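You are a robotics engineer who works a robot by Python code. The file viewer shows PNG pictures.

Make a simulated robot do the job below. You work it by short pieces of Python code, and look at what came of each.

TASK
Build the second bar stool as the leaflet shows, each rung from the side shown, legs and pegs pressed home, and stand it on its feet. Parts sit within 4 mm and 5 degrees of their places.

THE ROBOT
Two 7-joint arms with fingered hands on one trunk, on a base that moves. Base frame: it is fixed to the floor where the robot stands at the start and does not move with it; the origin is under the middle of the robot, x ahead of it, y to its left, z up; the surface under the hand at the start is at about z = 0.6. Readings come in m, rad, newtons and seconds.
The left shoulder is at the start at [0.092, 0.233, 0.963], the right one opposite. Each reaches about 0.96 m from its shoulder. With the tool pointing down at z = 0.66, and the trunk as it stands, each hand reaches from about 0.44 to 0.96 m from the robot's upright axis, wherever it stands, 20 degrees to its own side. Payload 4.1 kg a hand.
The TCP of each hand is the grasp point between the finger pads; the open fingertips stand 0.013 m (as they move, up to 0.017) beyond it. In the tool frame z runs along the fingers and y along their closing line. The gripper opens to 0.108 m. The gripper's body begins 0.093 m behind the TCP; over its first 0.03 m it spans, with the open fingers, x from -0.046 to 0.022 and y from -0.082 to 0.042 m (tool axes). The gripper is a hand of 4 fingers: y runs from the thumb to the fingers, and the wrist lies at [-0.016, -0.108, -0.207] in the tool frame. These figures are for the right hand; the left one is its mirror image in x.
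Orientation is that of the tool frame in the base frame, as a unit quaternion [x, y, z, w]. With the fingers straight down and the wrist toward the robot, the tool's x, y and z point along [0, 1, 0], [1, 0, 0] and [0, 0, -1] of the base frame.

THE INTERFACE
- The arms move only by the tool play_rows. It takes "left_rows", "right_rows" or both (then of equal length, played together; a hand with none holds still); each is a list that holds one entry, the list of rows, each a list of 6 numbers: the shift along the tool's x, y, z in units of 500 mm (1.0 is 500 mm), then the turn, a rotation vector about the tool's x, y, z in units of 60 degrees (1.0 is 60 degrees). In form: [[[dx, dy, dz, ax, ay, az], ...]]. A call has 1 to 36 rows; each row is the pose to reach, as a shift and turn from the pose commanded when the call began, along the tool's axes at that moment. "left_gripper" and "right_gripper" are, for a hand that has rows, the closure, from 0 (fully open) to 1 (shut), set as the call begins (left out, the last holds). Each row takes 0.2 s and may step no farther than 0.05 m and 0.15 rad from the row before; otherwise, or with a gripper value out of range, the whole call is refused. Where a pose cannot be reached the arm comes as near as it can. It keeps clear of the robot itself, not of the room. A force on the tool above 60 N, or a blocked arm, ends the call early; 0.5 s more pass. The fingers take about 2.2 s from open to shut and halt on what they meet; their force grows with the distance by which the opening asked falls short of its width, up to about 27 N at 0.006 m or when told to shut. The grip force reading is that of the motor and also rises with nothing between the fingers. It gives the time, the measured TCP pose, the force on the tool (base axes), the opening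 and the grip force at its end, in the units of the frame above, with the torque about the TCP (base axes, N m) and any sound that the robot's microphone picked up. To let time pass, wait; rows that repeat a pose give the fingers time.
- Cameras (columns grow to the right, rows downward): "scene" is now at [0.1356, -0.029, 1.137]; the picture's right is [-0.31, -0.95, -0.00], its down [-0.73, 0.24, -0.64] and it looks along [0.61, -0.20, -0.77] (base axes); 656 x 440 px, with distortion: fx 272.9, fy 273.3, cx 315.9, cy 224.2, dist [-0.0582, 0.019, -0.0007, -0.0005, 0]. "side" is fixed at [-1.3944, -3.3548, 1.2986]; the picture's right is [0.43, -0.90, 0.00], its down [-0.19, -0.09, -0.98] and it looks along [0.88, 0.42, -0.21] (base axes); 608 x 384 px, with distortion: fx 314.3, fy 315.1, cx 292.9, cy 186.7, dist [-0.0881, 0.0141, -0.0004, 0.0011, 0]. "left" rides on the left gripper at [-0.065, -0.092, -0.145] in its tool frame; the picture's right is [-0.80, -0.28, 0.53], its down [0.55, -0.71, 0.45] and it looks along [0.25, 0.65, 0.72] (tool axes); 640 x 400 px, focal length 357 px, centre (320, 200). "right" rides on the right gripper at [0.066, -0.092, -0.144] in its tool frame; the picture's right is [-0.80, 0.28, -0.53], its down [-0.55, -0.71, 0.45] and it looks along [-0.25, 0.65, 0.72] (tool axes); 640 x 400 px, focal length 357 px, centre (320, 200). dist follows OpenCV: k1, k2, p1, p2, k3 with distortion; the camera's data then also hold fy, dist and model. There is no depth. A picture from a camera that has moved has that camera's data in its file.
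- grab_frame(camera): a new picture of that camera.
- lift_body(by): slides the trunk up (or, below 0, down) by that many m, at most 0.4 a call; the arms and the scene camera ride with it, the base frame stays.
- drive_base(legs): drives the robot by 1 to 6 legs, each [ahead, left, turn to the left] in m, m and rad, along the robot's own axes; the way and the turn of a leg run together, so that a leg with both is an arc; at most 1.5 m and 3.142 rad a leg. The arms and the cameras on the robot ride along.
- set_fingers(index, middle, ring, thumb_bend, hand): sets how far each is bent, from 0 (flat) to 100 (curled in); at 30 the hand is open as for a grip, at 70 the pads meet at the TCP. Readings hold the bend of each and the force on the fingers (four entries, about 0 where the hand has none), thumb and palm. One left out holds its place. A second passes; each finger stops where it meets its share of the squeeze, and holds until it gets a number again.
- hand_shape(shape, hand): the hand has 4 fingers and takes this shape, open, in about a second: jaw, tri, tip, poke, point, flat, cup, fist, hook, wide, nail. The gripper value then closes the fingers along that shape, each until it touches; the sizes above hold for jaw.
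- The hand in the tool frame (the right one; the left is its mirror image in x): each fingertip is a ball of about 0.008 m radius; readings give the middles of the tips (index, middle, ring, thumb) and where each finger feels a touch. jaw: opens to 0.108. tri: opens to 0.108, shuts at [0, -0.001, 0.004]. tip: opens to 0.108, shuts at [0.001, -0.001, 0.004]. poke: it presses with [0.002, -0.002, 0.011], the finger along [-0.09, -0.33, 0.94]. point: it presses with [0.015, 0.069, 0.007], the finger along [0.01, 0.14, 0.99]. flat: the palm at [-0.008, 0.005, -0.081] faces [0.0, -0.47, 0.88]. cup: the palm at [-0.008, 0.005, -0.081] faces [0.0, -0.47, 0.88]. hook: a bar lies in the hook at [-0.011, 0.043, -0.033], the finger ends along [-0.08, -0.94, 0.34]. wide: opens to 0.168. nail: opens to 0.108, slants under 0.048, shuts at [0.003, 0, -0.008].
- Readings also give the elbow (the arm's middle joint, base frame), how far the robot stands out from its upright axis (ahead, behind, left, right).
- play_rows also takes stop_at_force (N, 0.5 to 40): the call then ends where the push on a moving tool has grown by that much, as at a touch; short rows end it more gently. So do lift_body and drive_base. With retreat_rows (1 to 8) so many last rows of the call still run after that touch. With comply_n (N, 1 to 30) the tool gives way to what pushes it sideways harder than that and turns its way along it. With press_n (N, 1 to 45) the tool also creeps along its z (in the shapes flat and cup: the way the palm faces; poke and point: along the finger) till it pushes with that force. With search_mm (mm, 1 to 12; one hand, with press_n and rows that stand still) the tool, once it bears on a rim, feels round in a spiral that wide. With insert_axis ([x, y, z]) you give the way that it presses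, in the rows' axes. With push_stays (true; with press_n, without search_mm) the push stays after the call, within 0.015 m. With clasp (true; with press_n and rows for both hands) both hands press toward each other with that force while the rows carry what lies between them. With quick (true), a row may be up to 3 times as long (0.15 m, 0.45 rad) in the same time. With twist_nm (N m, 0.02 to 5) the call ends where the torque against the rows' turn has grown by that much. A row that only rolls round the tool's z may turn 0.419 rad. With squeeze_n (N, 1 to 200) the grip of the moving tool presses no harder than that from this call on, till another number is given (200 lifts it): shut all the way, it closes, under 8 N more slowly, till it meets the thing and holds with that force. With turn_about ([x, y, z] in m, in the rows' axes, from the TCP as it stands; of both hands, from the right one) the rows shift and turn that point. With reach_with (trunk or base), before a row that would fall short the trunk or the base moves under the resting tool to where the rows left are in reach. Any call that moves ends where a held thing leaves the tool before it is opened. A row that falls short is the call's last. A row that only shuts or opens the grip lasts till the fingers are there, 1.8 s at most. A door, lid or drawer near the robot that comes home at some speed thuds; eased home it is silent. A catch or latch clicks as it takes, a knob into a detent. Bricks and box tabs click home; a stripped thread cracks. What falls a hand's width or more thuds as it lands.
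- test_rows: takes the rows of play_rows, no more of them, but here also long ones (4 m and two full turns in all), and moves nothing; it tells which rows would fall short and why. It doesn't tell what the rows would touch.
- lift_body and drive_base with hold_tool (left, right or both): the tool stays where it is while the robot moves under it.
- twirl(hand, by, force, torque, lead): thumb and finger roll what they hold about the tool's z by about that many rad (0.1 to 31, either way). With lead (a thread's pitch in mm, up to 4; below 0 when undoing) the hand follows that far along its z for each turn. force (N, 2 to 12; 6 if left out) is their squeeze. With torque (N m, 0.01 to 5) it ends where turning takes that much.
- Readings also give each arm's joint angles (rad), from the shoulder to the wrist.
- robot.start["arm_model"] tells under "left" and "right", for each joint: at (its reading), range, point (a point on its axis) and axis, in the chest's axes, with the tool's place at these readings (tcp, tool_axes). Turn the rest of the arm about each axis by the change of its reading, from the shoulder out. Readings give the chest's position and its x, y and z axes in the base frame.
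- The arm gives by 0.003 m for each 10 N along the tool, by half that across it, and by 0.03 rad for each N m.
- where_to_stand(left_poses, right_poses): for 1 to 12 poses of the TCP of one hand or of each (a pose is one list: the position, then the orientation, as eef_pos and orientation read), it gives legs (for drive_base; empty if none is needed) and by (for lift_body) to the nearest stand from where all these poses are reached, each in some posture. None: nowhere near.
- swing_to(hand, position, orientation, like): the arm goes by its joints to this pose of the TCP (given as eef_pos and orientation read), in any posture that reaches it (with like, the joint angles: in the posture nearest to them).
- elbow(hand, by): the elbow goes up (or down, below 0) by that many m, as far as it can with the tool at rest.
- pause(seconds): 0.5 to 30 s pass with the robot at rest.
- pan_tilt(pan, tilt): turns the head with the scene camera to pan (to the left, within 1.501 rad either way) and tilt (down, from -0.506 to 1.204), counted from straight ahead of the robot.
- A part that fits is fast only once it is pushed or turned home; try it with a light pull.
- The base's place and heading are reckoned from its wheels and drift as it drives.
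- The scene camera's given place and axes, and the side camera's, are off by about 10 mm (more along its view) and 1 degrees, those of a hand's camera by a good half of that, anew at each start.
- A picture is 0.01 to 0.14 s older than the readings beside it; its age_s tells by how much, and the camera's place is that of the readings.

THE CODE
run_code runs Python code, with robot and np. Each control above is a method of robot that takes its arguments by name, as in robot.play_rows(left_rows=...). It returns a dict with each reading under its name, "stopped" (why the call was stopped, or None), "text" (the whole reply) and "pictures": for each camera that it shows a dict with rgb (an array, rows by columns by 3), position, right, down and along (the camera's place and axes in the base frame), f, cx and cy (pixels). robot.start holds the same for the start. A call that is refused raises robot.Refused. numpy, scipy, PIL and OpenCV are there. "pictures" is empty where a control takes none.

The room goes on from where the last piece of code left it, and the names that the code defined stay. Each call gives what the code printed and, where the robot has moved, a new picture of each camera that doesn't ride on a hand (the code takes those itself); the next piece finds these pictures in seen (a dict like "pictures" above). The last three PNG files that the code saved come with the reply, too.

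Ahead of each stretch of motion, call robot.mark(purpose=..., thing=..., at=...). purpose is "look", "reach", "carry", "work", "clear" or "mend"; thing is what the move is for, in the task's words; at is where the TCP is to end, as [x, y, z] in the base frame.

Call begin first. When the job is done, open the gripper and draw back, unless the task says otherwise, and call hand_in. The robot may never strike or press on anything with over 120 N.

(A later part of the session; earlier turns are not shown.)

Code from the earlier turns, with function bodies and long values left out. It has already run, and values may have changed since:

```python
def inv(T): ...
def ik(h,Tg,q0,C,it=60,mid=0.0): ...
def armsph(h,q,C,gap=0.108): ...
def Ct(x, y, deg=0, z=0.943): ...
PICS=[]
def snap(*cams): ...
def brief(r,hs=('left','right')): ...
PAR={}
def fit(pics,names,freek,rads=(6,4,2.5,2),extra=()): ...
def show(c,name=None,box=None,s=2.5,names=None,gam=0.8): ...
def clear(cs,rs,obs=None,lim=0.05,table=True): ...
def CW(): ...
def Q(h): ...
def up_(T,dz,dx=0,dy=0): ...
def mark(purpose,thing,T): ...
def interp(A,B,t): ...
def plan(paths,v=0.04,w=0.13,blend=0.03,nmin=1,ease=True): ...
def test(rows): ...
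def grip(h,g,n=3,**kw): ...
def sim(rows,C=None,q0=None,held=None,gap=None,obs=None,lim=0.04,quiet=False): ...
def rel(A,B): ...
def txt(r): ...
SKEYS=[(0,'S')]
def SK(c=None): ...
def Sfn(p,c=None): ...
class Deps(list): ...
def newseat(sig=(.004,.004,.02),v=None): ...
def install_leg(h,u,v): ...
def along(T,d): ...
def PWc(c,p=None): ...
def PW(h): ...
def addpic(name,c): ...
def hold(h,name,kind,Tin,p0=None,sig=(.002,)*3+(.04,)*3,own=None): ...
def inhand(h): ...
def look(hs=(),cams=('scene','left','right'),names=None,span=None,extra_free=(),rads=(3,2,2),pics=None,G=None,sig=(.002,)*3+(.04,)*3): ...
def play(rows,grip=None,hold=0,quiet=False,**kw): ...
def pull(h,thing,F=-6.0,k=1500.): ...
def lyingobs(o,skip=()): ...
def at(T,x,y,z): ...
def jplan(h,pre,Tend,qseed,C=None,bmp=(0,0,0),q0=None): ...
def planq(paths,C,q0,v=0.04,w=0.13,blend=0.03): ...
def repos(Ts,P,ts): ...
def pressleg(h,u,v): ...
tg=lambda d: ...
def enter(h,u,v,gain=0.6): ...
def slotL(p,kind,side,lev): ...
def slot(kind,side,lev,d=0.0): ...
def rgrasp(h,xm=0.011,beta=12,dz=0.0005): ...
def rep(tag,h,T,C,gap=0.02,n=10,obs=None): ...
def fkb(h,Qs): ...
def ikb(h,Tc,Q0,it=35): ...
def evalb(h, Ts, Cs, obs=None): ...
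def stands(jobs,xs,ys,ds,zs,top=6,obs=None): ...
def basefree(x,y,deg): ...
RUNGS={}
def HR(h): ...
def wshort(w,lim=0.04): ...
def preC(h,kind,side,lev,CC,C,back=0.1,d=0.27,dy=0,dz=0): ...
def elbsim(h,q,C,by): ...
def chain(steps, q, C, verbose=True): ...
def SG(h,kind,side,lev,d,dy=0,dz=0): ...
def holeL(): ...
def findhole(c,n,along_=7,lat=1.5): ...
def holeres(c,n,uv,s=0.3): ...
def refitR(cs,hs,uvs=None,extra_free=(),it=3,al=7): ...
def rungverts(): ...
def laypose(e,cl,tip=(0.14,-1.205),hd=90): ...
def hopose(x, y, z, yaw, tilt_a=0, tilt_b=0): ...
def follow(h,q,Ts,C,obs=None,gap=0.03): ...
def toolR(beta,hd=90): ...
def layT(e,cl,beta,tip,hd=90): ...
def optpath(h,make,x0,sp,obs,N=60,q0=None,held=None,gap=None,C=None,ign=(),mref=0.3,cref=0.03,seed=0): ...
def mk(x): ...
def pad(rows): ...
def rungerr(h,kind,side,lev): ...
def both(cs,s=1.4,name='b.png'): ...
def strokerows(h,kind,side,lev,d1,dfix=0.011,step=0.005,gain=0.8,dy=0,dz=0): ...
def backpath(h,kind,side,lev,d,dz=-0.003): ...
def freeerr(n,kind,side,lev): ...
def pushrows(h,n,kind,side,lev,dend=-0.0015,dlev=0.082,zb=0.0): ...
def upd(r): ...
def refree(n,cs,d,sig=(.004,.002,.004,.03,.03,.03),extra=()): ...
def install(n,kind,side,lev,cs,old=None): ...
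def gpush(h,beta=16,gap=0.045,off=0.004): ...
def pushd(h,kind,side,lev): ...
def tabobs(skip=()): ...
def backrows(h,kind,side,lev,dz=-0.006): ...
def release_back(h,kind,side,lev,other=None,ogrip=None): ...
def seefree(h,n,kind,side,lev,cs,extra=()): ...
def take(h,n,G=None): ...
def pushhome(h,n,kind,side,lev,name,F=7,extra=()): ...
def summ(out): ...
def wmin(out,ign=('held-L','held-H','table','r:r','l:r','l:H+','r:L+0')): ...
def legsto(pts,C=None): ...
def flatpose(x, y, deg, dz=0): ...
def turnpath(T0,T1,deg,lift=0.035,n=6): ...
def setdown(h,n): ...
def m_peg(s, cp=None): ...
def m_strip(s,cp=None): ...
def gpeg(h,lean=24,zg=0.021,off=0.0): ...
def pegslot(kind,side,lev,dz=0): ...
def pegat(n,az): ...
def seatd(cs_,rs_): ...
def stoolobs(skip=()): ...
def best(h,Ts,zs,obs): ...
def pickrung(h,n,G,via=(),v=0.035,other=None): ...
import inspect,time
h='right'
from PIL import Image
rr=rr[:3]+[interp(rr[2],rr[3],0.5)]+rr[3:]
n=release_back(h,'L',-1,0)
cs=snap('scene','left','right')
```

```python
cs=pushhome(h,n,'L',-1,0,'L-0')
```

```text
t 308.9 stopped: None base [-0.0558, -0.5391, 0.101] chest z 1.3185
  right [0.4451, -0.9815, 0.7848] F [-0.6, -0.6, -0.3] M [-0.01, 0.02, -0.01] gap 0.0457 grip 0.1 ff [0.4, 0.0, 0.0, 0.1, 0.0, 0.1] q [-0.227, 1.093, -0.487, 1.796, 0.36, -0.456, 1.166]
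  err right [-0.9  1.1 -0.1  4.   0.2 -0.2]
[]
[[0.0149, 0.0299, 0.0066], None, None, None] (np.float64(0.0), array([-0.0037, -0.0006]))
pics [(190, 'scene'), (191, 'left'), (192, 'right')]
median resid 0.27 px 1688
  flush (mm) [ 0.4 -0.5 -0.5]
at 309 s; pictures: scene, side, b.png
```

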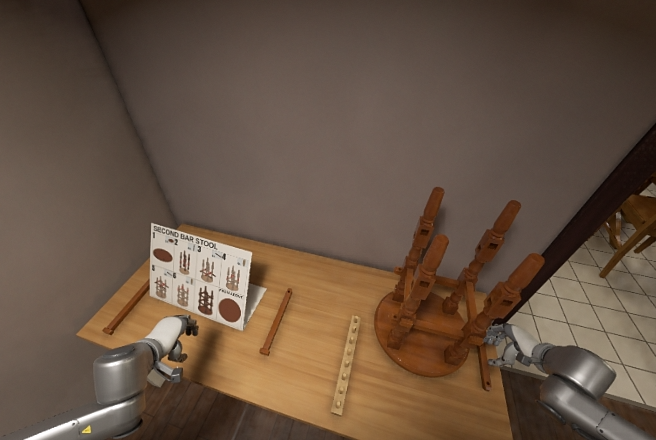

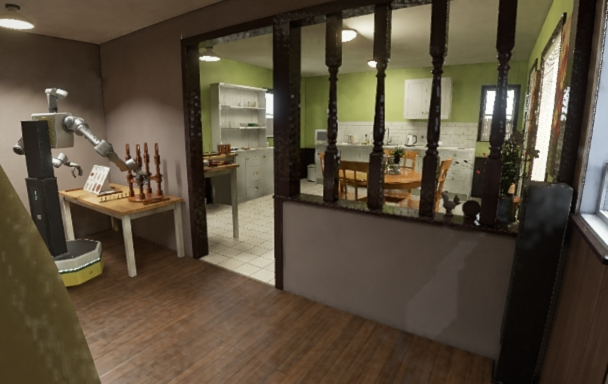

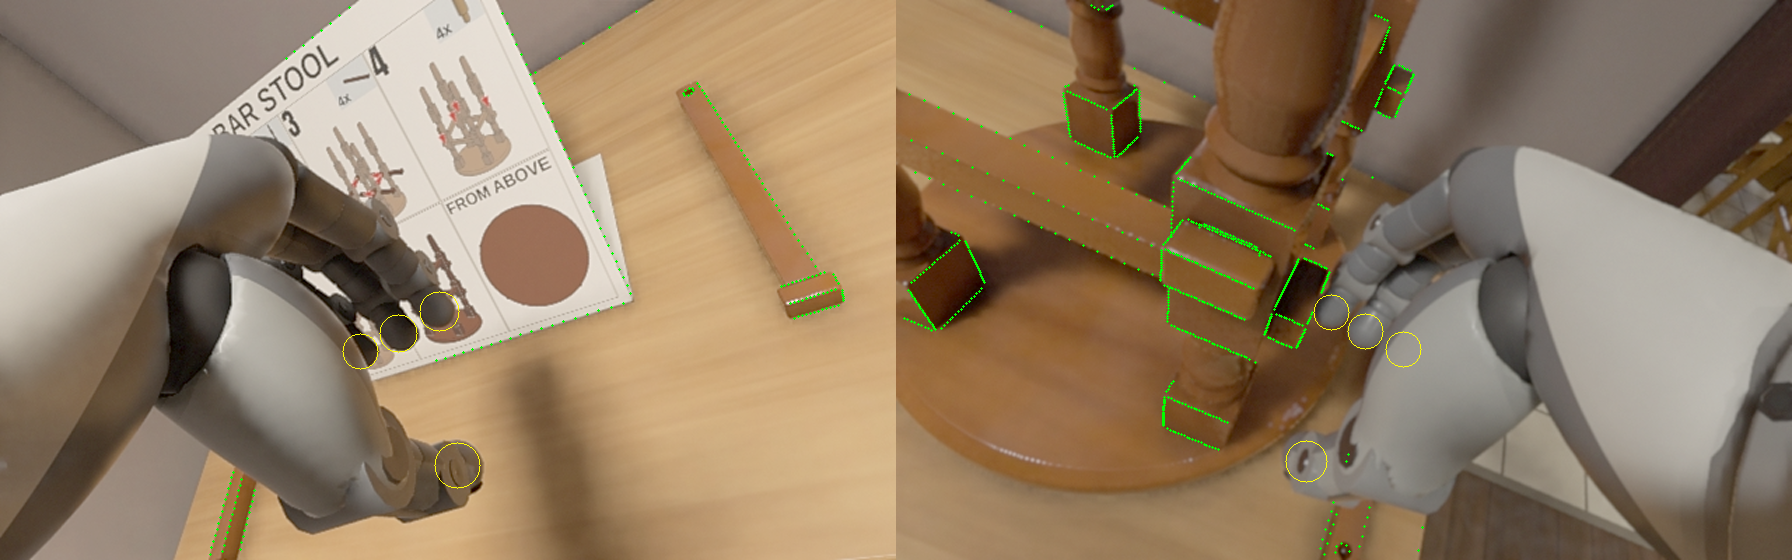

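```python
from contextlib import contextmanager
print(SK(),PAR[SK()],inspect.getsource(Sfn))
@contextmanager
def stoolat(x,y=None,yaw=None):
    k=SK(); v=PAR[k].copy(); w=v.copy(); w[0]=x
    if y is not None: w[1]=y
    if yaw is not None: w[2]=yaw
    PAR[k]=w
    try: yield
    finally: PAR[k]=v
Gd=rgrasp('right',0.113,6,0)
Td0=slot('L',-1,0)@Gd
C0=CW()
for x in (0.20,0.23,0.26):
  with stoolat(x):
    Td1=slot('L',-1,0)@Gd
    Lp=[pegslot('L',-1,0)@gpeg('left'),pegslot('L',1,0)@gpeg('left'),pegslot('H',1,0)@gpeg('left')]
    Rp=[Td0,Td1,pegslot('H',-1,0)@gpeg('right')]+[pegat('p0',az)@gpeg('right') for az in (180,225,240,315)]
    Lk=[pegat('p7',45)@gpeg('left'),pegat('p2',45)@gpeg('left'),pegat('p5',20)@gpeg('left')]
    for C in (C0,Ct(-0.26,-1.02,6,1.30)):
        print(x,C[:3,3].round(2),evalb('left',Lp+Lk,[C])[0].round(2),evalb('right',Rp,[C])[0].round(2))
```

```text
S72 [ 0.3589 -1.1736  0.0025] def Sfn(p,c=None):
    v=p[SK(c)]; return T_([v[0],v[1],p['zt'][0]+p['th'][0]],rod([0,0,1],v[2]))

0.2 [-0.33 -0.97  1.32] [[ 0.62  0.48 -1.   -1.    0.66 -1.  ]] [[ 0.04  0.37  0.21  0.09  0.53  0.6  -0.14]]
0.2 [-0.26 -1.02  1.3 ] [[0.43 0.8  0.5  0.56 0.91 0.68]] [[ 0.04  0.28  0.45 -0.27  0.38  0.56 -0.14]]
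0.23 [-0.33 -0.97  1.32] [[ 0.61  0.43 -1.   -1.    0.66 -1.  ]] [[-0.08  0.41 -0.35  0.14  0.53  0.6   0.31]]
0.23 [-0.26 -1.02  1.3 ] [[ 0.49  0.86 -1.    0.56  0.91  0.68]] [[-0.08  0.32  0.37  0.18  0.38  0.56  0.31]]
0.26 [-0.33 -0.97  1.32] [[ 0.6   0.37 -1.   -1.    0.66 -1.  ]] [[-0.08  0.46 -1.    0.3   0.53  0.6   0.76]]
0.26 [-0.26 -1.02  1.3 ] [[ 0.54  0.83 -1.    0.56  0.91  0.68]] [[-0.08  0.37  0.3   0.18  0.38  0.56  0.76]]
at 309 s; pictures: none, as the robot has not moved
```

```python
q0={'left':Q('left'),'right':Q('right')}; C0=CW(); Tp=PW('right')
print(Tp[:3,3],Td0[:3,3])
pathA=[at(Tp,0.215,-1.335,0.80),at(Td0,0.15,-1.27,0.815),at(Td0,0.16,Td0[1,3],0.825),up_(Td0,0.035),Td0]
q1,C,o=chain([('reach',{'right':pathA},{},0.045,tabobs())],q0,C0)
XS=0.20
with stoolat(XS):
    Td1=slot('L',-1,0)@Gd; ob=tabobs()
    q2,C,o=chain([('drag',{'right':[Td1]},{},0.02,ob if 0 else {k:v for k,v in ob.items() if k in('leaf','strip','post')})],q1,C0)
    M=Ct(-0.26,-1.02,6,1.32)
    for Mz in (1.32,):
      for M in (Ct(-0.26,-1.02,6,Mz),Ct(-0.26,-1.02,12,Mz),Ct(-0.27,-1.05,10,Mz)):
        print('----',M[:3,3])
        Pk=pegat('p0',240)@gpeg('right'); Hs=pegslot('H',-1,0)@gpeg('right')
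        PL=pegat('p7',45)@gpeg('left'); Ls=pegslot('L',1,0)@gpeg('left')
        steps=[('back',{'right':[up_(Td1,0.04),up_(Td1,0.05,-0.08,0)]},{},0.045,ob),('C',M),
           ('pick',{'right':[up_(Pk,0.08),Pk],'left':[up_(PL,0.08)]},{},0.03,ob),
           ('carry',{'right':[up_(Pk,0.06),at(interp(Pk,Hs,0.25),0.0,-1.10,0.78),at(interp(Pk,Hs,0.5),0.03,-1.34,0.84),at(Hs,0.25,-1.40,0.89),at(Hs,0.34,-1.34,0.89),up_(Hs,0.03),Hs]},{},0.014,ob)]
        chain(steps,q2,C0)
```

```text
[ 0.2403 -1.3175  0.7847] [ 0.266  -1.1643  0.7882]
reach 11 r m0.33 e0.000 [0.02, 0.79, -0.61, 1.88, 0.1, -0.99, 1.17] 
      {'r:L-1-1': (0.014, 4), 'r:H-0': (0.012, 4), 'r:L-0': (0.007, 0)}
drag 6 r m0.36 e0.000 [-0.34, 0.77, -0.64, 2.16, -0.21, -1.03, 1.26] 
      {}
---- [-0.26 -1.02  1.32]
back 5 r m0.13 e0.000 [-0.53, 0.79, -0.66, 2.39, -0.36, -1.11, 1.27] 
      {'r:L-1-1': (0.021, 11), 'r:L-0': (0.009, 1)}
pick 13 r m0.15 e0.000 [-0.38, -0.04, -0.91, 1.29, -1.2, -0.88, 2.19] l m0.20 e0.000 [1.23, 0.35, -2.36, 1.18, 1.18, 0.35, 0.94] 
      {'r:L-1-1': (-0.027, 6), 'r:H-0': (-0.009, 1), 'r:L-0': (0.006, 4), 'r:body': (-0.011, 21), 'r:L-1+1': (-0.007, 6), 'r:H+0': (-0.019, 6), 'r:strip': (-0.017, 0)}
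carry 27 r m0.29 e0.000 [0.91, 0.89, -1.49, 0.87, -0.71, 1.28, 1.58] 
      {'r:strip': (-0.004, 1), 'r:body': (-0.011, 21), 'r:L-1+1': (0.019, 6), 'r:H+0': (0.007, 6), 'r:L-0': (0.025, 6), 'r:L-1-1': (-0.001, 7), 'r:H-0': (0.003, 5), 'r:L+1-1': (-0.009, 0)}
---- [-0.26 -1.02  1.32]
back 5 r m0.13 e0.000 [-0.53, 0.79, -0.66, 2.39, -0.36, -1.11, 1.27] 
      {'r:L-1-1': (0.021, 11), 'r:L-0': (0.009, 1)}
pick 12 r m0.15 e0.000 [-0.41, -0.03, -0.86, 1.32, -1.21, -0.9, 2.24] l m0.03 e0.000 [1.27, 0.16, -2.53, 1.02, 1.16, 0.47, 1.1] 
      {'r:L-1-1': (-0.03, 11), 'r:H-0': (-0.005, 2), 'r:L-0': (-0.004, 4), 'r:body': (-0.01, 21), 'r:L-1+1': (-0.02, 4), 'r:H+0': (-0.017, 6), 'r:strip': (-0.017, 0)}
carry 27 r m0.31 e0.000 [0.68, 0.99, -1.11, 0.95, -0.94, 1.34, 1.67] 
      {'r:strip': (-0.004, 1), 'r:body': (-0.009, 21), 'r:L-1+1': (0.019, 6), 'r:H+0': (0.007, 6), 'r:L-0': (0.025, 6), 'r:L-1-1': (-0.001, 7), 'r:H-0': (0.003, 5), 'r:L+1-1': (-0.009, 0)}
---- [-0.27 -1.05  1.32]
back 5 r m0.13 e0.000 [-0.53, 0.79, -0.66, 2.39, -0.36, -1.11, 1.27] 
      {'r:L-1-1': (0.021, 11), 'r:L-0': (0.009, 1)}
pick 13 r m0.15 e0.000 [-0.34, -0.08, -0.91, 1.24, -1.19, -0.94, 2.24] l m0.07 e0.000 [1.23, 0.26, -2.5, 1.0, 1.05, 0.5, 1.15] 
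      {'r:L-1-1': (-0.034, 6), 'r:H-0': (-0.012, 2), 'r:L-0': (0.003, 4), 'r:body': (-0.023, 21), 'r:L-1+1': (-0.009, 4), 'r:H+0': (-0.022, 6), 'r:strip': (-0.017, 0)}
carry 27 r m0.28 e0.000 [0.87, 0.94, -1.44, 0.93, -0.71, 1.24, 1.63] 
      {'r:strip': (-0.004, 1), 'r:body': (-0.022, 21), 'r:L-1+1': (0.019, 6), 'r:H+0': (0.007, 6), 'r:L-0': (0.025, 6), 'r:L-1-1': (-0.001, 7), 'r:H-0': (0.003, 5), 'r:L+1-1': (-0.009, 0)}
at 309 s; pictures: none, as the robot has not moved
```

```python
t0=time.time()
for x in (0.20,0.22,0.24):
  with stoolat(x):
    print(x)
    Lp=[pegslot('L',-1,0)@gpeg('left'),pegslot('L',1,0)@gpeg('left'),pegslot('H',1,0)@gpeg('left'),pegat('p5',45)@gpeg('left')]
    Rp=[pegslot('H',-1,0)@gpeg('right'),pegat('p0',300)@gpeg('right')]
    stands([('left',Lp),('right',Rp)],(-0.30,-0.26,-0.22),(-1.08,-1.04,-1.0,-0.96),(-10,0,10),(1.24,1.32),top=4)
print(time.time()-t0)
```

```text
0.2
[-0.22 -1.04 10.    1.32] [0.44 0.78 0.53 0.86 0.57 0.43]
[-0.26 -1.04  0.    1.32] [0.43 0.76 0.69 0.99 0.44 0.43]
[-0.22 -1.   10.    1.32] [0.44 0.76 0.42 0.79 0.52 0.43]
[-0.22 -1.    0.    1.32] [0.41 0.72 0.65 0.99 0.46 0.43]
0.22
[-0.22 -1.04 10.    1.32] [0.47 0.83 0.45 0.86 0.54 0.73]
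[-0.26 -1.04  0.    1.32] [0.46 0.81 0.58 0.99 0.41 0.73]
[-0.22 -1.04  0.    1.32] [0.41 0.71 0.66 1.04 0.49 0.73]
[-0.22 -1.    0.    1.32] [0.46 0.76 0.67 0.99 0.4  0.73]
0.24
[-0.22 -1.04  0.    1.32] [0.43 0.76 0.69 1.04 0.44 0.78]
[-0.22 -1.    0.    1.32] [0.49 0.81 0.61 0.99 0.39 0.87]
[ -0.22  -1.04 -10.     1.32] [0.37 0.65 0.65 1.05 0.34 0.69]
[-0.26 -1.    0.    1.24] [0.33 0.71 0.59 0.93 0.34 0.71]
6.099392652511597
at 309 s; pictures: none, as the robot has not moved
```

```python
XS=0.22
pathA=[at(Tp,0.215,-1.335,0.80),at(Td0,0.14,-1.28,0.815),at(Td0,0.15,Td0[1,3],0.825),up_(Td0,0.033),Td0]
rows=plan({'right':pathA},v=0.035,blend=0.02)
sim(rows,obs=tabobs(),gap={'right':0.045})
q=Q('right')
for T in rows['right']:
    q=ik('right',T,q,CW())[0]; print(T[:3,3].round(3),clear(*armsph('right',q,CW(),0.045),tabobs(),0.03))
test(rows)
```

```text
sim right 13 rows err 0.0000 margin 0.31 [ 0.02  0.78 -0.61  1.88  0.1  -0.99  1.16] elb [-0.1  -1.42  1.04]
    {'r:L-1-1': (0.019, 0, 0), 'r:H-0': (0.017, 4, 2), 'r:L-0': (0.005, 0, 0)}
[ 0.228 -1.326  0.792] {'L-1-1': (0.019, 0), 'L-0': (0.005, 0)}
[ 0.2   -1.324  0.803] {'L-1-1': (0.022, 0), 'H-0': (0.027, 0), 'L-0': (0.02, 0)}
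[ 0.174 -1.305  0.808] {'L-1-1': (0.02, 4), 'H-0': (0.017, 4)}
[ 0.149 -1.285  0.813] {}
[ 0.142 -1.255  0.817] {}
[ 0.145 -1.223  0.82 ] {}
[ 0.148 -1.191  0.823] {}
[ 0.163 -1.165  0.825] {}
[ 0.195 -1.164  0.824] {'L-1-1': (0.029, 7), 'L-0': (0.03, 1)}
[ 0.228 -1.164  0.822] {'L-1-1': (0.021, 11), 'L-0': (0.016, 1)}
[ 0.26  -1.164  0.818] {'L-1-1': (0.021, 11), 'L-0': (0.014, 1)}
[ 0.266 -1.164  0.799] {'L-1-1': (0.021, 11), 'L-0': (0.007, 1)}
[ 0.266 -1.164  0.788] {'L-1-1': (0.021, 11), 'L-0': (0.007, 2)}
  test: every row is in reach
right fingertips at the last pose, as now bent (base frame): [[0.529, -0.831, 0.784], [0.525, -0.849, 0.783], [0.523, -0.867, 0.785], [0.466, -0.832, 0.785]]
at 309 s; pictures: scene, side
```

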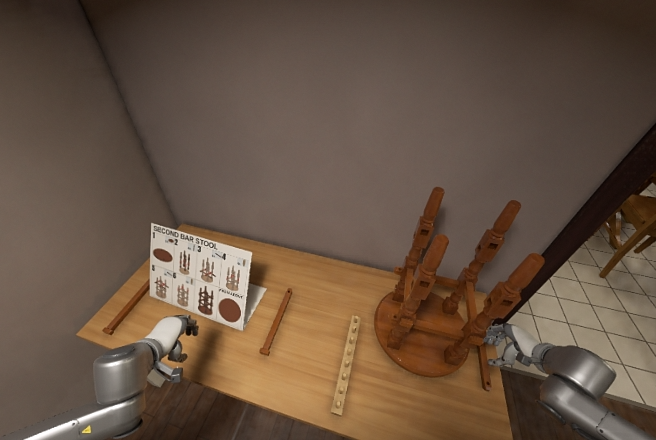

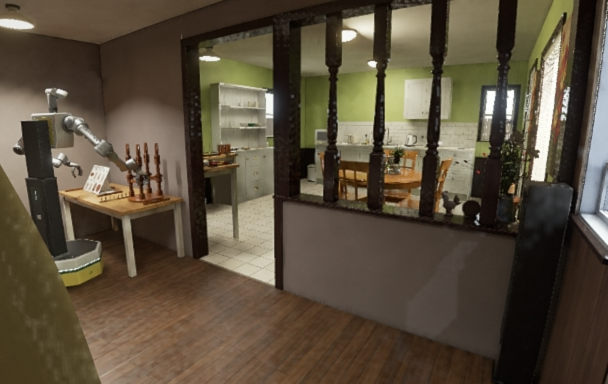

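```python
Gd=rgrasp('right',0.110,6,-0.002); Td0=slot('L',-1,0)@Gd
pathA=[at(Tp,0.215,-1.338,0.80),at(Td0,0.135,-1.295,0.815),at(Td0,0.15,Td0[1,3],0.825),up_(Td0,0.037),Td0]
rows=plan({'right':pathA},v=0.033,blend=0.015)
sim(rows,obs=tabobs(),gap={'right':0.045})
mark('reach','stool, by its near rung',Td0)
r=play(rows)
cs=snap('scene','left','right'); sd=fit(cs,None,['dL-0'],(3,2,2)); print(PAR['dL-0']*1000, rel(Td0,PW('right')))
both(cs)
```

```text
sim right 14 rows err 0.0000 margin 0.31 [ 0.01  0.78 -0.6   1.87  0.1  -0.98  1.16] elb [-0.1  -1.42  1.04]
    {'r:L-1-1': (0.018, 11, 10), 'r:H-0': (0.026, 4, 2), 'r:L-0': (0.006, 0, 0)}
t 312.1 stopped: None base [-0.0558, -0.5391, 0.102] chest z 1.3193
  right [0.4963, -0.8374, 0.7858] F [-0.2, 0.1, 0.3] M [-0.03, -0.01, -0.05] gap 0.0457 grip 0.1 ff [0.0, 0.1, 0.1, 0.1, 0.0, 0.0] q [0.007, 0.773, -0.593, 1.873, 0.094, -0.988, 1.154]
  err right [-0.8 -1.2  0.4 -0.3 -0.5  3.4]
[]
pics [(193, 'scene'), (194, 'left'), (195, 'right')]
median resid 0.29 px 1579
[-0.1611 -0.0398 -0.2159] [0.43 0.19 0.73 0.06 0.19 0.09]
at 312 s; pictures: scene, side, b.png
```

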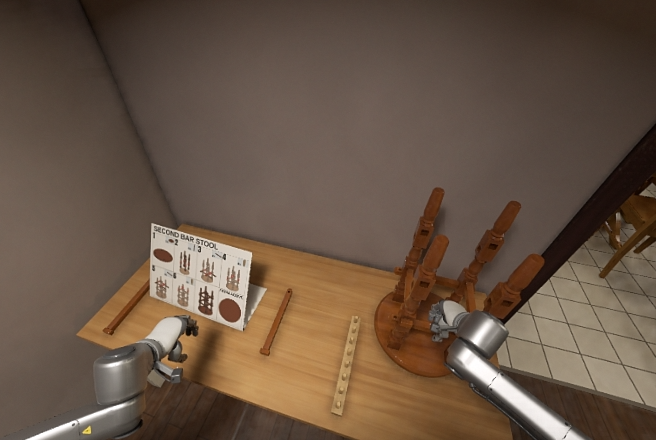

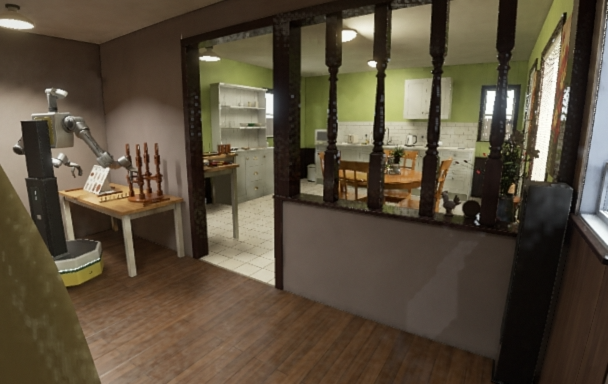

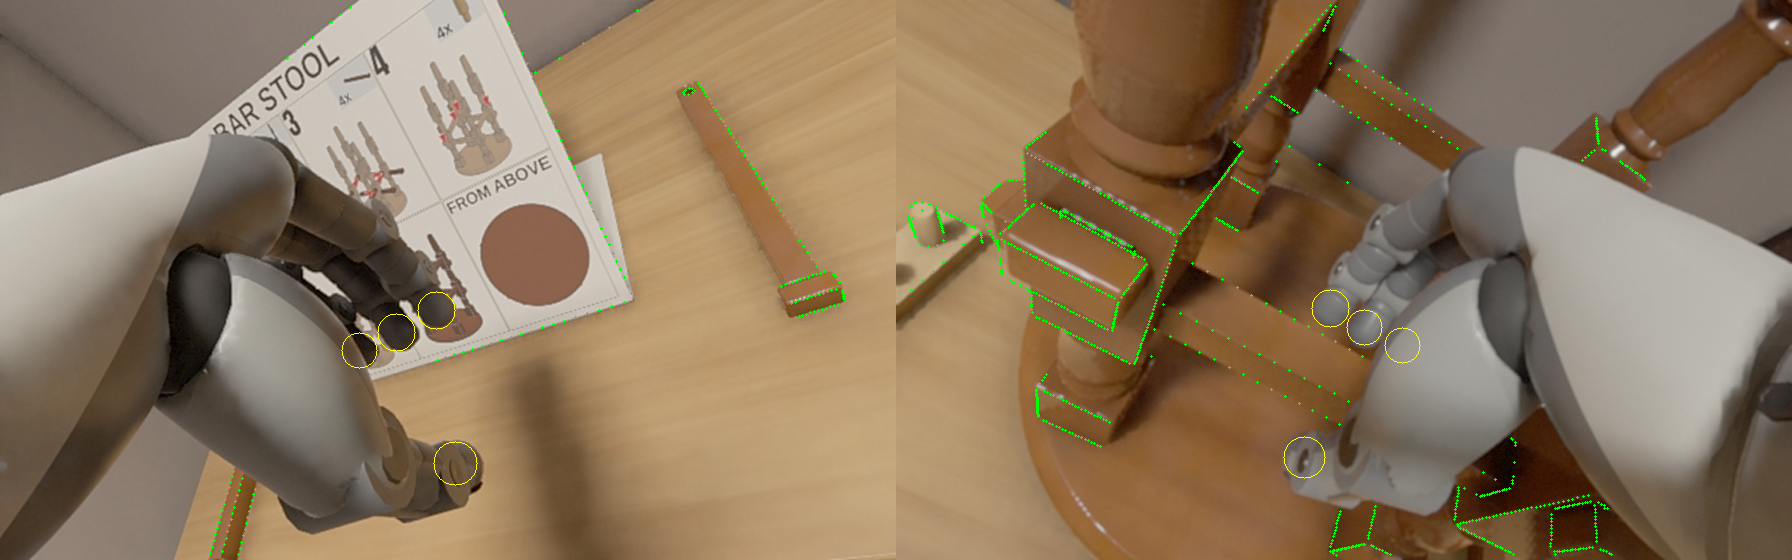

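```python
r=grip('right',1.0,4)
T0=PW('right'); Tend=up_(T0,0.0035,XS-0.3589,0)
mark('carry','stool, away from the wall',Tend)
rr=[up_(T0,0.002,-0.001),up_(T0,0.0035,-0.004),up_(T0,0.0035,-0.009),up_(T0,0.0035,-0.015),up_(T0,0.0035,-0.022),up_(T0,0.0035,-0.03)]
r=play({'right':rr},stop_at_force=26)
cs=snap('scene','left','right'); k=newseat(sig=(.02,.01,.05),v=PAR[SK()]+[-0.02,0,0])
```

```text
t 314.8 stopped: None base [-0.0558, -0.5391, 0.102] chest z 1.3192
  right [0.4972, -0.8379, 0.7857] F [1.1, -0.6, -1.1] M [0.02, -0.02, 0.11] gap 0.0122 grip 26.8 ff [14.1, 9.6, 3.9, 0.0, 25.0, 0.0] q [0.007, 0.773, -0.593, 1.873, 0.093, -0.986, 1.154]
  tips [[0.0113, 0.0123, 0.0048], [-0.0093, 0.0146, 0.0038], [-0.0276, 0.0136, 0.0], [-0.0008, -0.0165, 0.0024]] ['left_mean force: [-0.08, -0.09, 0.07]', 'right_mean force: [1.61, -0.45, 0.09]', 'right_touch: [[0.0103, 0.0092, 0.0037], [-0.0098, 0.0094, 0.0041], [-0.0281, 0.0086, 0.0], [-0.0001, -0.0112, 0.0034]]']
t 316.8 stopped: None base [-0.0559, -0.5391, 0.101] chest z 1.3201
  right [0.4702, -0.8326, 0.788] F [8.2, -0.8, -7.1] M [0.03, -0.07, 0.2] gap 0.0129 grip 26.9 ff [15.2, 10.5, 4.0, 0.0, 21.0, 0.1] q [-0.058, 0.773, -0.588, 1.943, 0.044, -1.005, 1.169]
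  err right [-2.5 -0.6  1.2 -1.2 -1.4 -1.6]
[]
pics [(196, 'scene'), (197, 'left'), (198, 'right')]
at 317 s; pictures: scene, side
```

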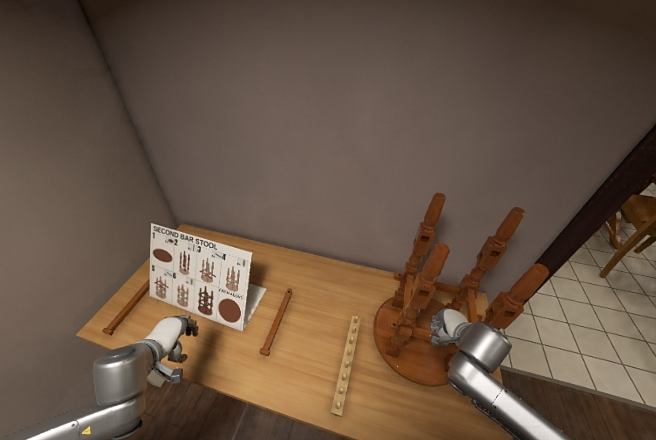

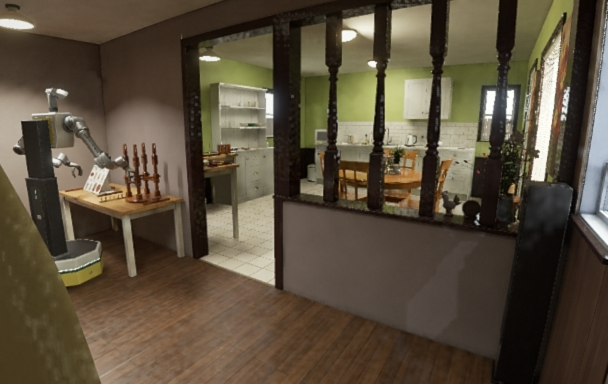

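```python
Tend=up_(T0,0.0035,XS-0.3589-0.002,0); Tr=up_(T0,0.0,XS-0.3589,0)
rows=plan({'right':[Tend]},v=0.014)['right']+[Tr]
r=play({'right':rows})
cs=snap('scene','left','right')
for c in PICS[196:199]: pass
k=newseat(sig=(.006,.006,.04),v=np.array([XS,-1.1736,0.0025]))
sd=fit(cs,None,[k],(6,4,2.5,2)); print(PAR[k],sd[k])
sd=fit(cs,None,[k]+['d'+n for n in RUNGS],(2.5,2)); print(PAR[k],{n:(PAR['d'+n]*1000).round(1) for n in RUNGS})
show(cs[0],'a.png',(300,170,656,440),3.5); both(cs)
```

```text
t 319.4 stopped: None base [-0.0559, -0.5391, 0.101] chest z 1.3199
  right [0.3586, -0.8148, 0.7877] F [4.7, -1.4, -0.4] M [-0.03, -0.05, 0.02] gap 0.0127 grip 26.5 ff [14.7, 10.2, 3.4, 0.0, 24.0, 0.0] q [-0.309, 0.761, -0.614, 2.133, -0.178, -1.023, 1.241]
  err right [ 1.6  0.8 -2.   0.   0.   0. ]
[]
pics [(199, 'scene'), (200, 'left'), (201, 'right')]
median resid 0.25 px 1118
[ 0.22   -1.1736  0.0025] [0.006 0.006 0.04 ]
median resid 0.25 px 1129
[ 0.22   -1.1736  0.0025] {'L+0': array([2.8, 0. , 0. ]), 'H+0': array([ 2.3,  1.2, -0.2]), 'H-0': array([ 0.5, -0.2,  0.1]), 'L-0': array([-3. , -0.5,  0.1])}
at 319 s; pictures: scene, side, a.png, b.png
```

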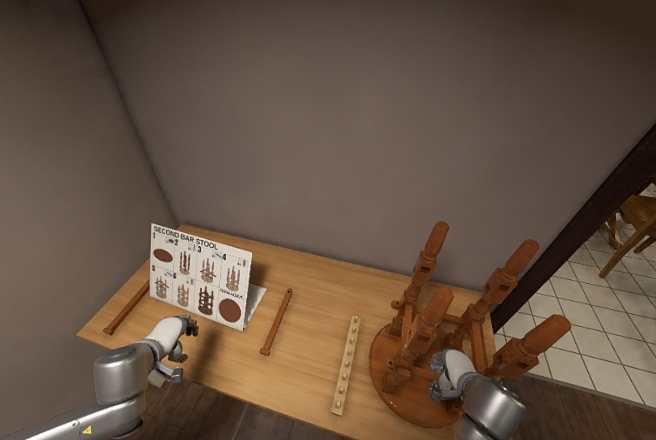

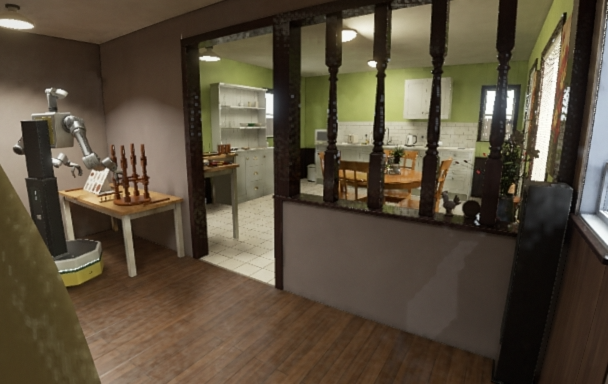

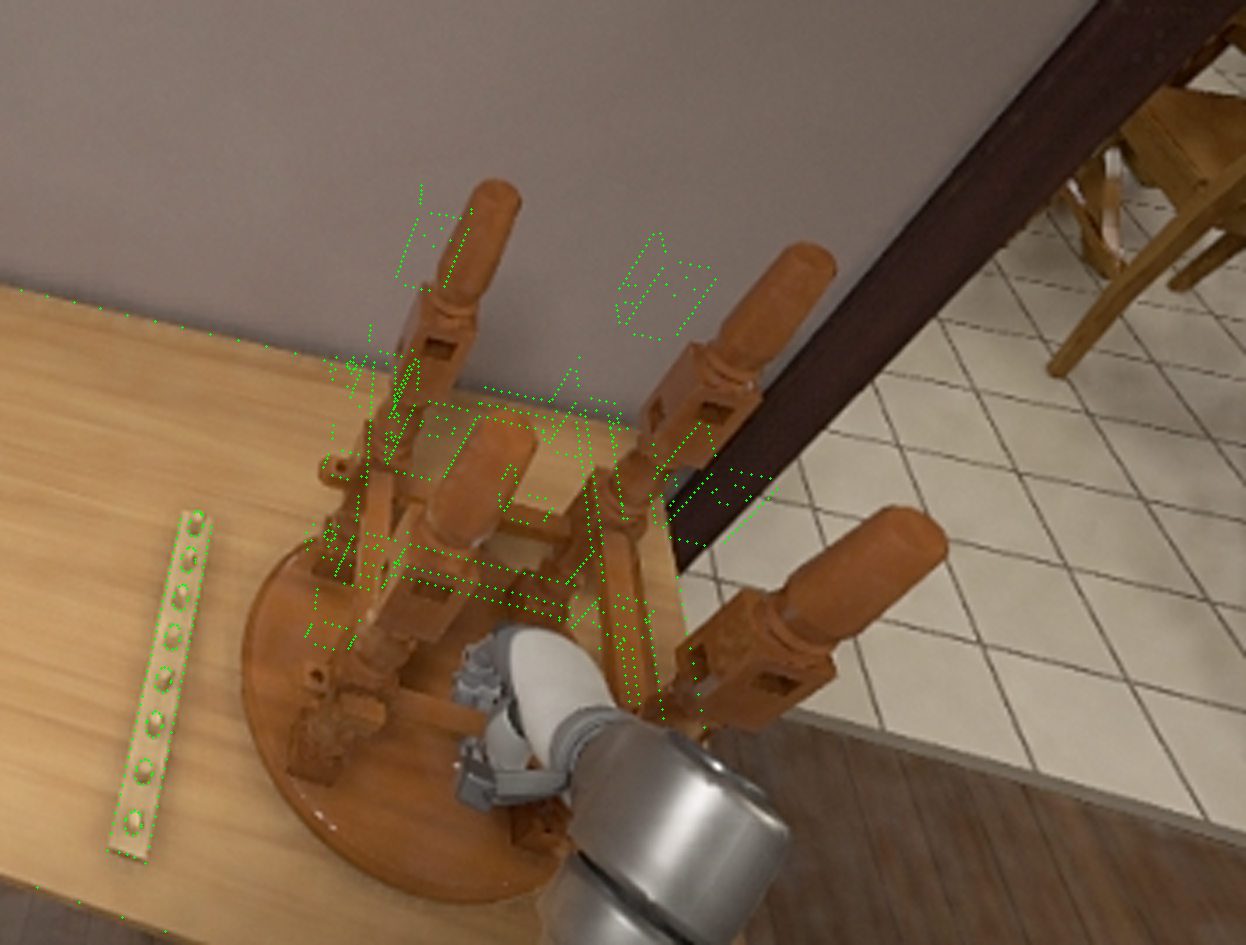

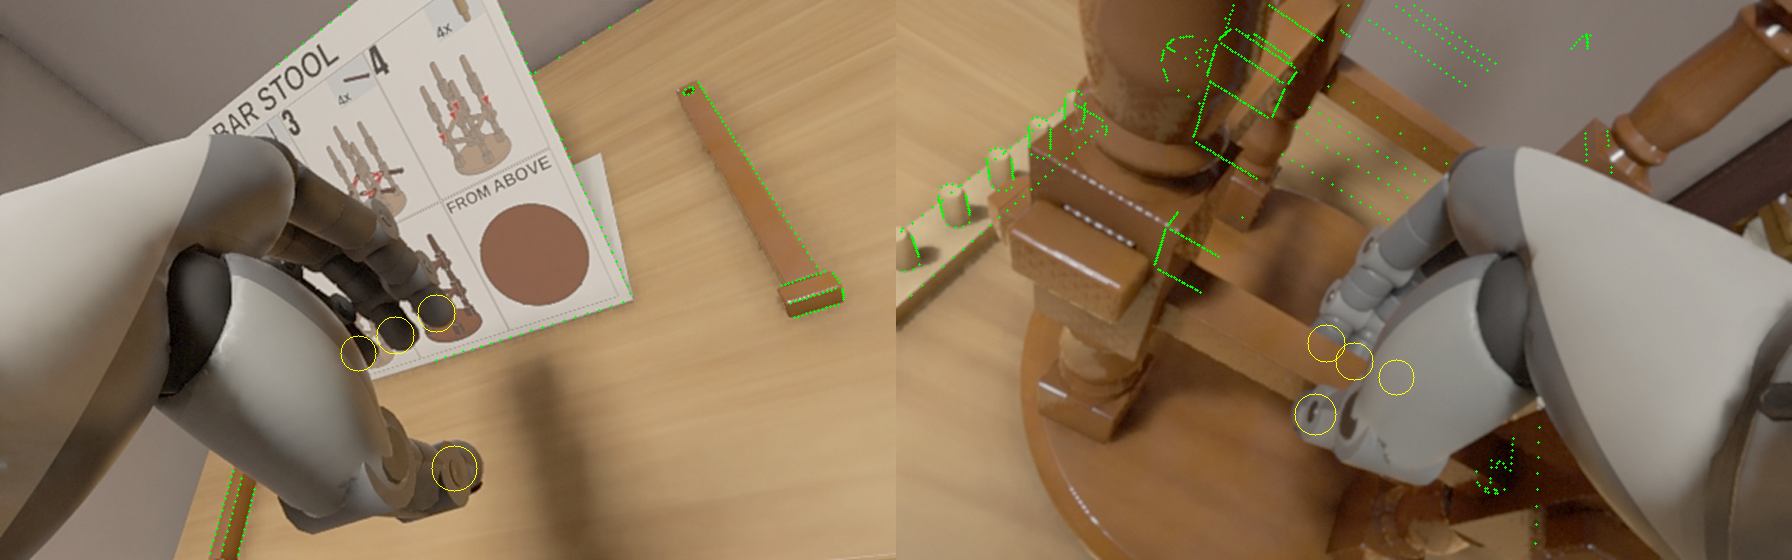

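```python
print(SKEYS)
SKEYS[-2]=(196,SKEYS[-2][1]); SKEYS[-1]=(199,SKEYS[-1][1]); k=SK()
for n in RUNGS: PAR['d'+n]=np.zeros(3)
for c in cs: PAR['pic%d'%c['id']]=np.zeros(6)
sd=fit(cs,None,[k],(6,4,2.5,2)); print(PAR[k],sd[k])
sd=fit(cs,None,[k]+['d'+n for n in RUNGS],(2.5,2)); print(PAR[k],{n:(PAR['d'+n]*1000).round(1) for n in RUNGS},{n:(sd['d'+n]*1000).round(1) for n in RUNGS})
show(cs[0],'a.png',(300,170,656,440),3.5); both(cs)
```

```text
[(0, 'S'), (33, 'S33'), (40, 'S40'), (69, 'S69'), (72, 'S72'), (199, 'S199'), (202, 'S202')]
median resid 0.22 px 1755
[ 0.2189 -1.1734 -0.0163] [0.0002 0.0002 0.0008]
median resid 0.22 px 1763
[ 0.2189 -1.1734 -0.0164] {'L+0': array([ 0.5, -0.5, -0.3]), 'H+0': array([-0.3,  0.2, -0.5]), 'H-0': array([ 0.1, -0.3,  0.2]), 'L-0': array([0. , 0.2, 0.1])} {'L+0': array([0.5, 0.5, 0.4]), 'H+0': array([0.3, 0.1, 0.5]), 'H-0': array([0.4, 0.4, 0.5]), 'L-0': array([0.3, 0.3, 0.5])}
at 319 s; pictures: a.png, b.png
```

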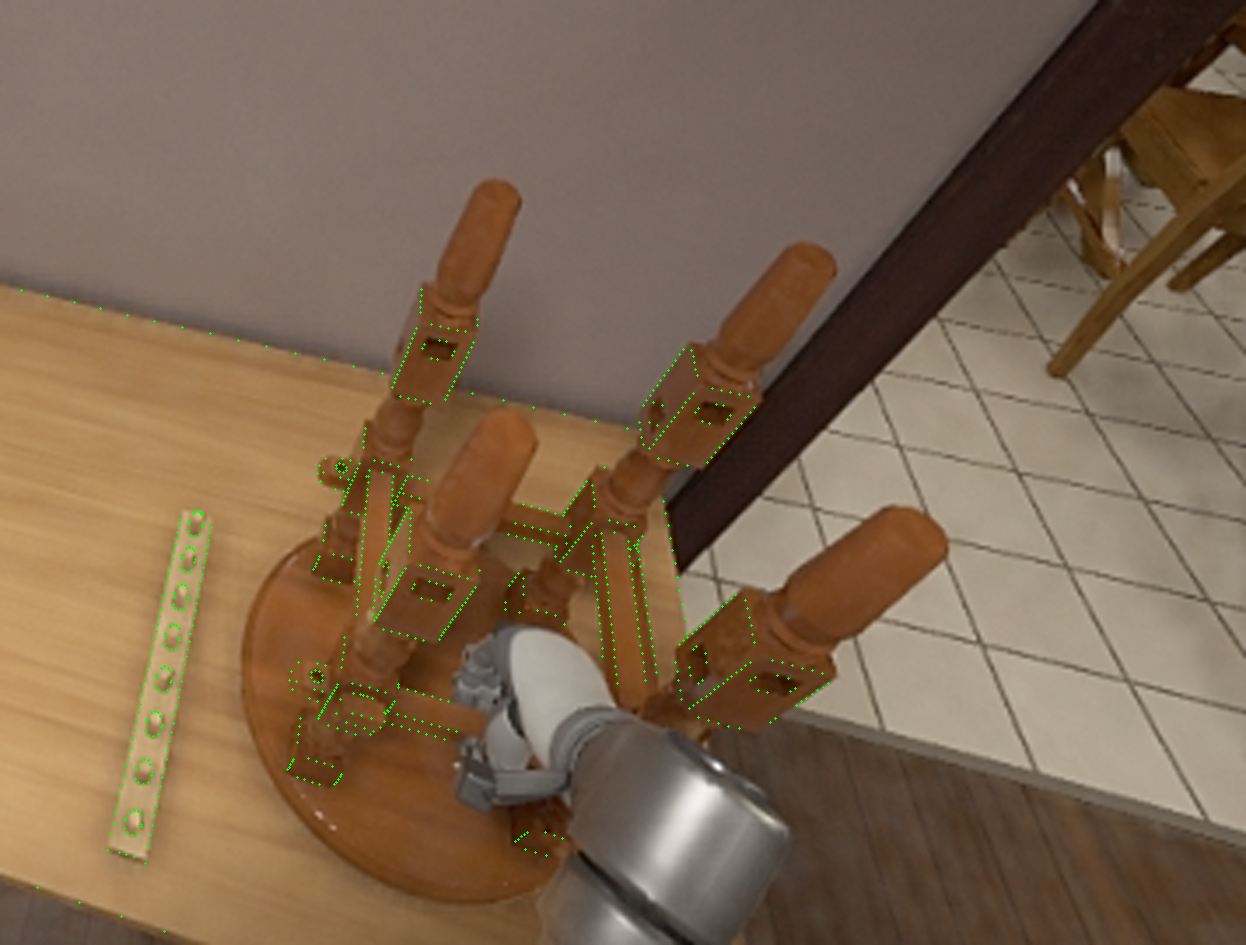

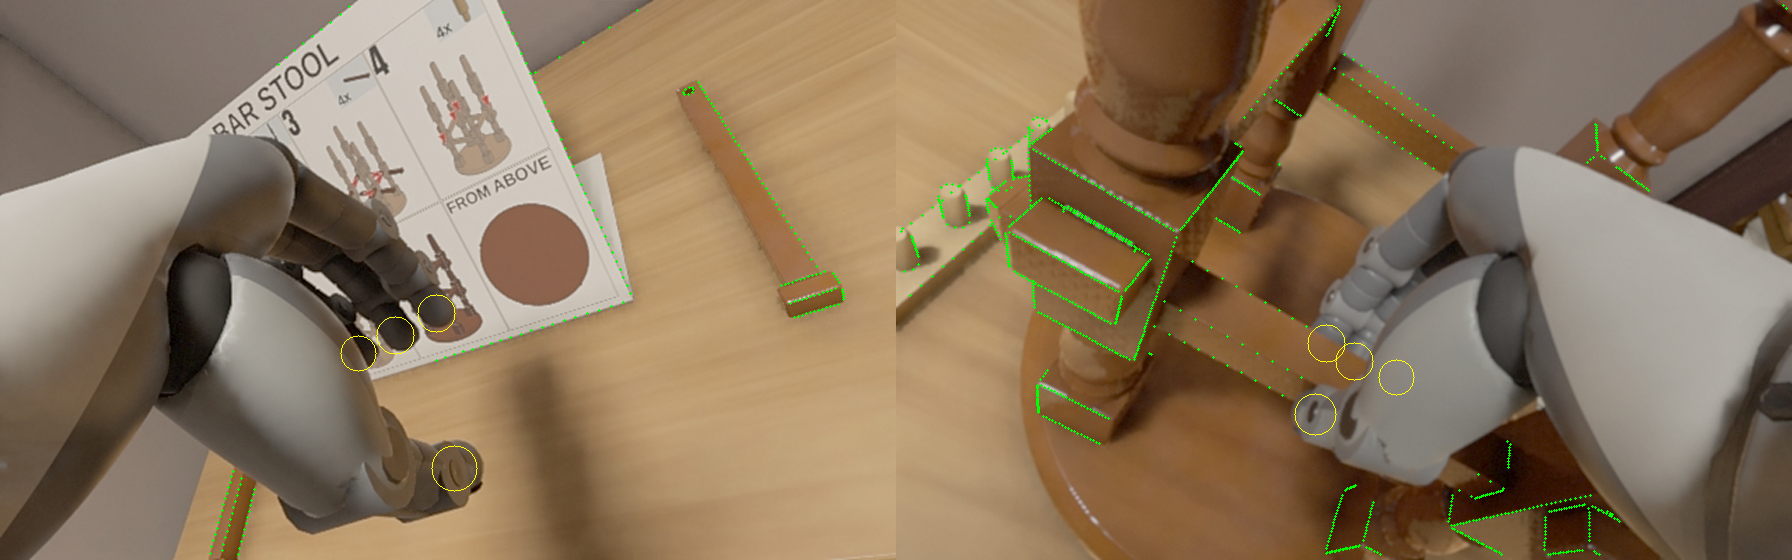

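```python
PL=pegat('p5',45)@gpeg('left')
mark('reach','peg',PL)
r=upd(robot.hand_shape(shape='tip',hand='left')); r.pop('pictures',None); brief(r,('left',)); print(r['text'])
c=snap('left'); Image.fromarray(c['rgb']).resize((1280,800)).save('a.png')
```

```text
t 320.4 stopped: None base [-0.0558, -0.5391, 0.102] chest z 1.3198
  left [0.3507, -0.1674, 0.8191] F [0.2, -0.1, -0.3] M [-0.01, -0.02, 0.01] gap 0.1028 grip 0.0 ff [0.1, 0.1, 0.0, 0.1, 0.0, 0.0] q [-0.044, 1.084, -0.899, 2.084, -0.271, -0.853, 1.436]
time: 320.4
left_eef_pos: [0.3507, -0.1674, 0.8191]
left_orientation: [0.669, 0.74, 0.051, 0.046]
left_ft_force: [0.2, -0.1, -0.3]
left_moment: [-0.01, -0.02, 0.01]
left_finger_gap: 0.1028
left_gripper_force: 0.0
left_shape: tip
left_bend: [32.0, 90.0, 93.0, 32.0]
left_finger forces: [0.1, 0.1, 0.0, 0.1, 0.0, 0.0]
left_fingertips: [[0.0002, 0.0559, 0.006], [0.0097, -0.0037, -0.0458], [0.0284, -0.0066, -0.0564], [0.0071, -0.0608, 0.0017]]
left_joint angles: [-0.044, 1.084, -0.899, 2.084, -0.271, -0.853, 1.436]
left_elbow: [-0.0376, 0.033, 1.1183]
right_eef_pos: [0.3588, -0.8146, 0.7877]
right_orientation: [0.764, 0.643, 0.04, -0.033]
right_ft_force: [4.3, -1.6, 0.0]
right_moment: [0.03, -0.05, 0.04]
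right_finger_gap: 0.0119
right_gripper_force: 26.8
right_shape: jaw
right_bend: [65.0, 65.0, 66.0, 63.0]
right_finger forces: [14.0, 10.3, 3.5, 0.1, 23.7, 0.0]
right_fingertips: [[0.0089, 0.0144, 0.0046], [-0.0091, 0.0138, 0.0051], [-0.0266, 0.0145, 0.0003], [-0.0001, -0.0158, 0.0033]]
right_touch: [[0.009, 0.0093, 0.0033], [-0.009, 0.0095, 0.0055], [-0.0262, 0.0094, -0.0001], [0.0001, -0.0111, 0.0032]]
right_joint angles: [-0.309, 0.759, -0.613, 2.133, -0.178, -1.025, 1.241]
right_elbow: [-0.026, -1.0283, 1.0403]
trunk travel left (down, up): [-0.826, 0.114]
robot x, y, heading: [-0.0558, -0.5391, 0.102]
stands out: [0.512, 0.289, 0.648, 0.57]
chest position: [-0.0549, -0.5418, 1.3198]
chest axes: [[0.995, 0.1002, -0.0018], [-0.1002, 0.995, -0.0001], [0.0018, 0.0003, 1.0]]
head pan, tilt: [-0.002, 0.721]
stops so far: 1
pics [(202, 'left')]
at 320 s; pictures: scene, side, a.png
```

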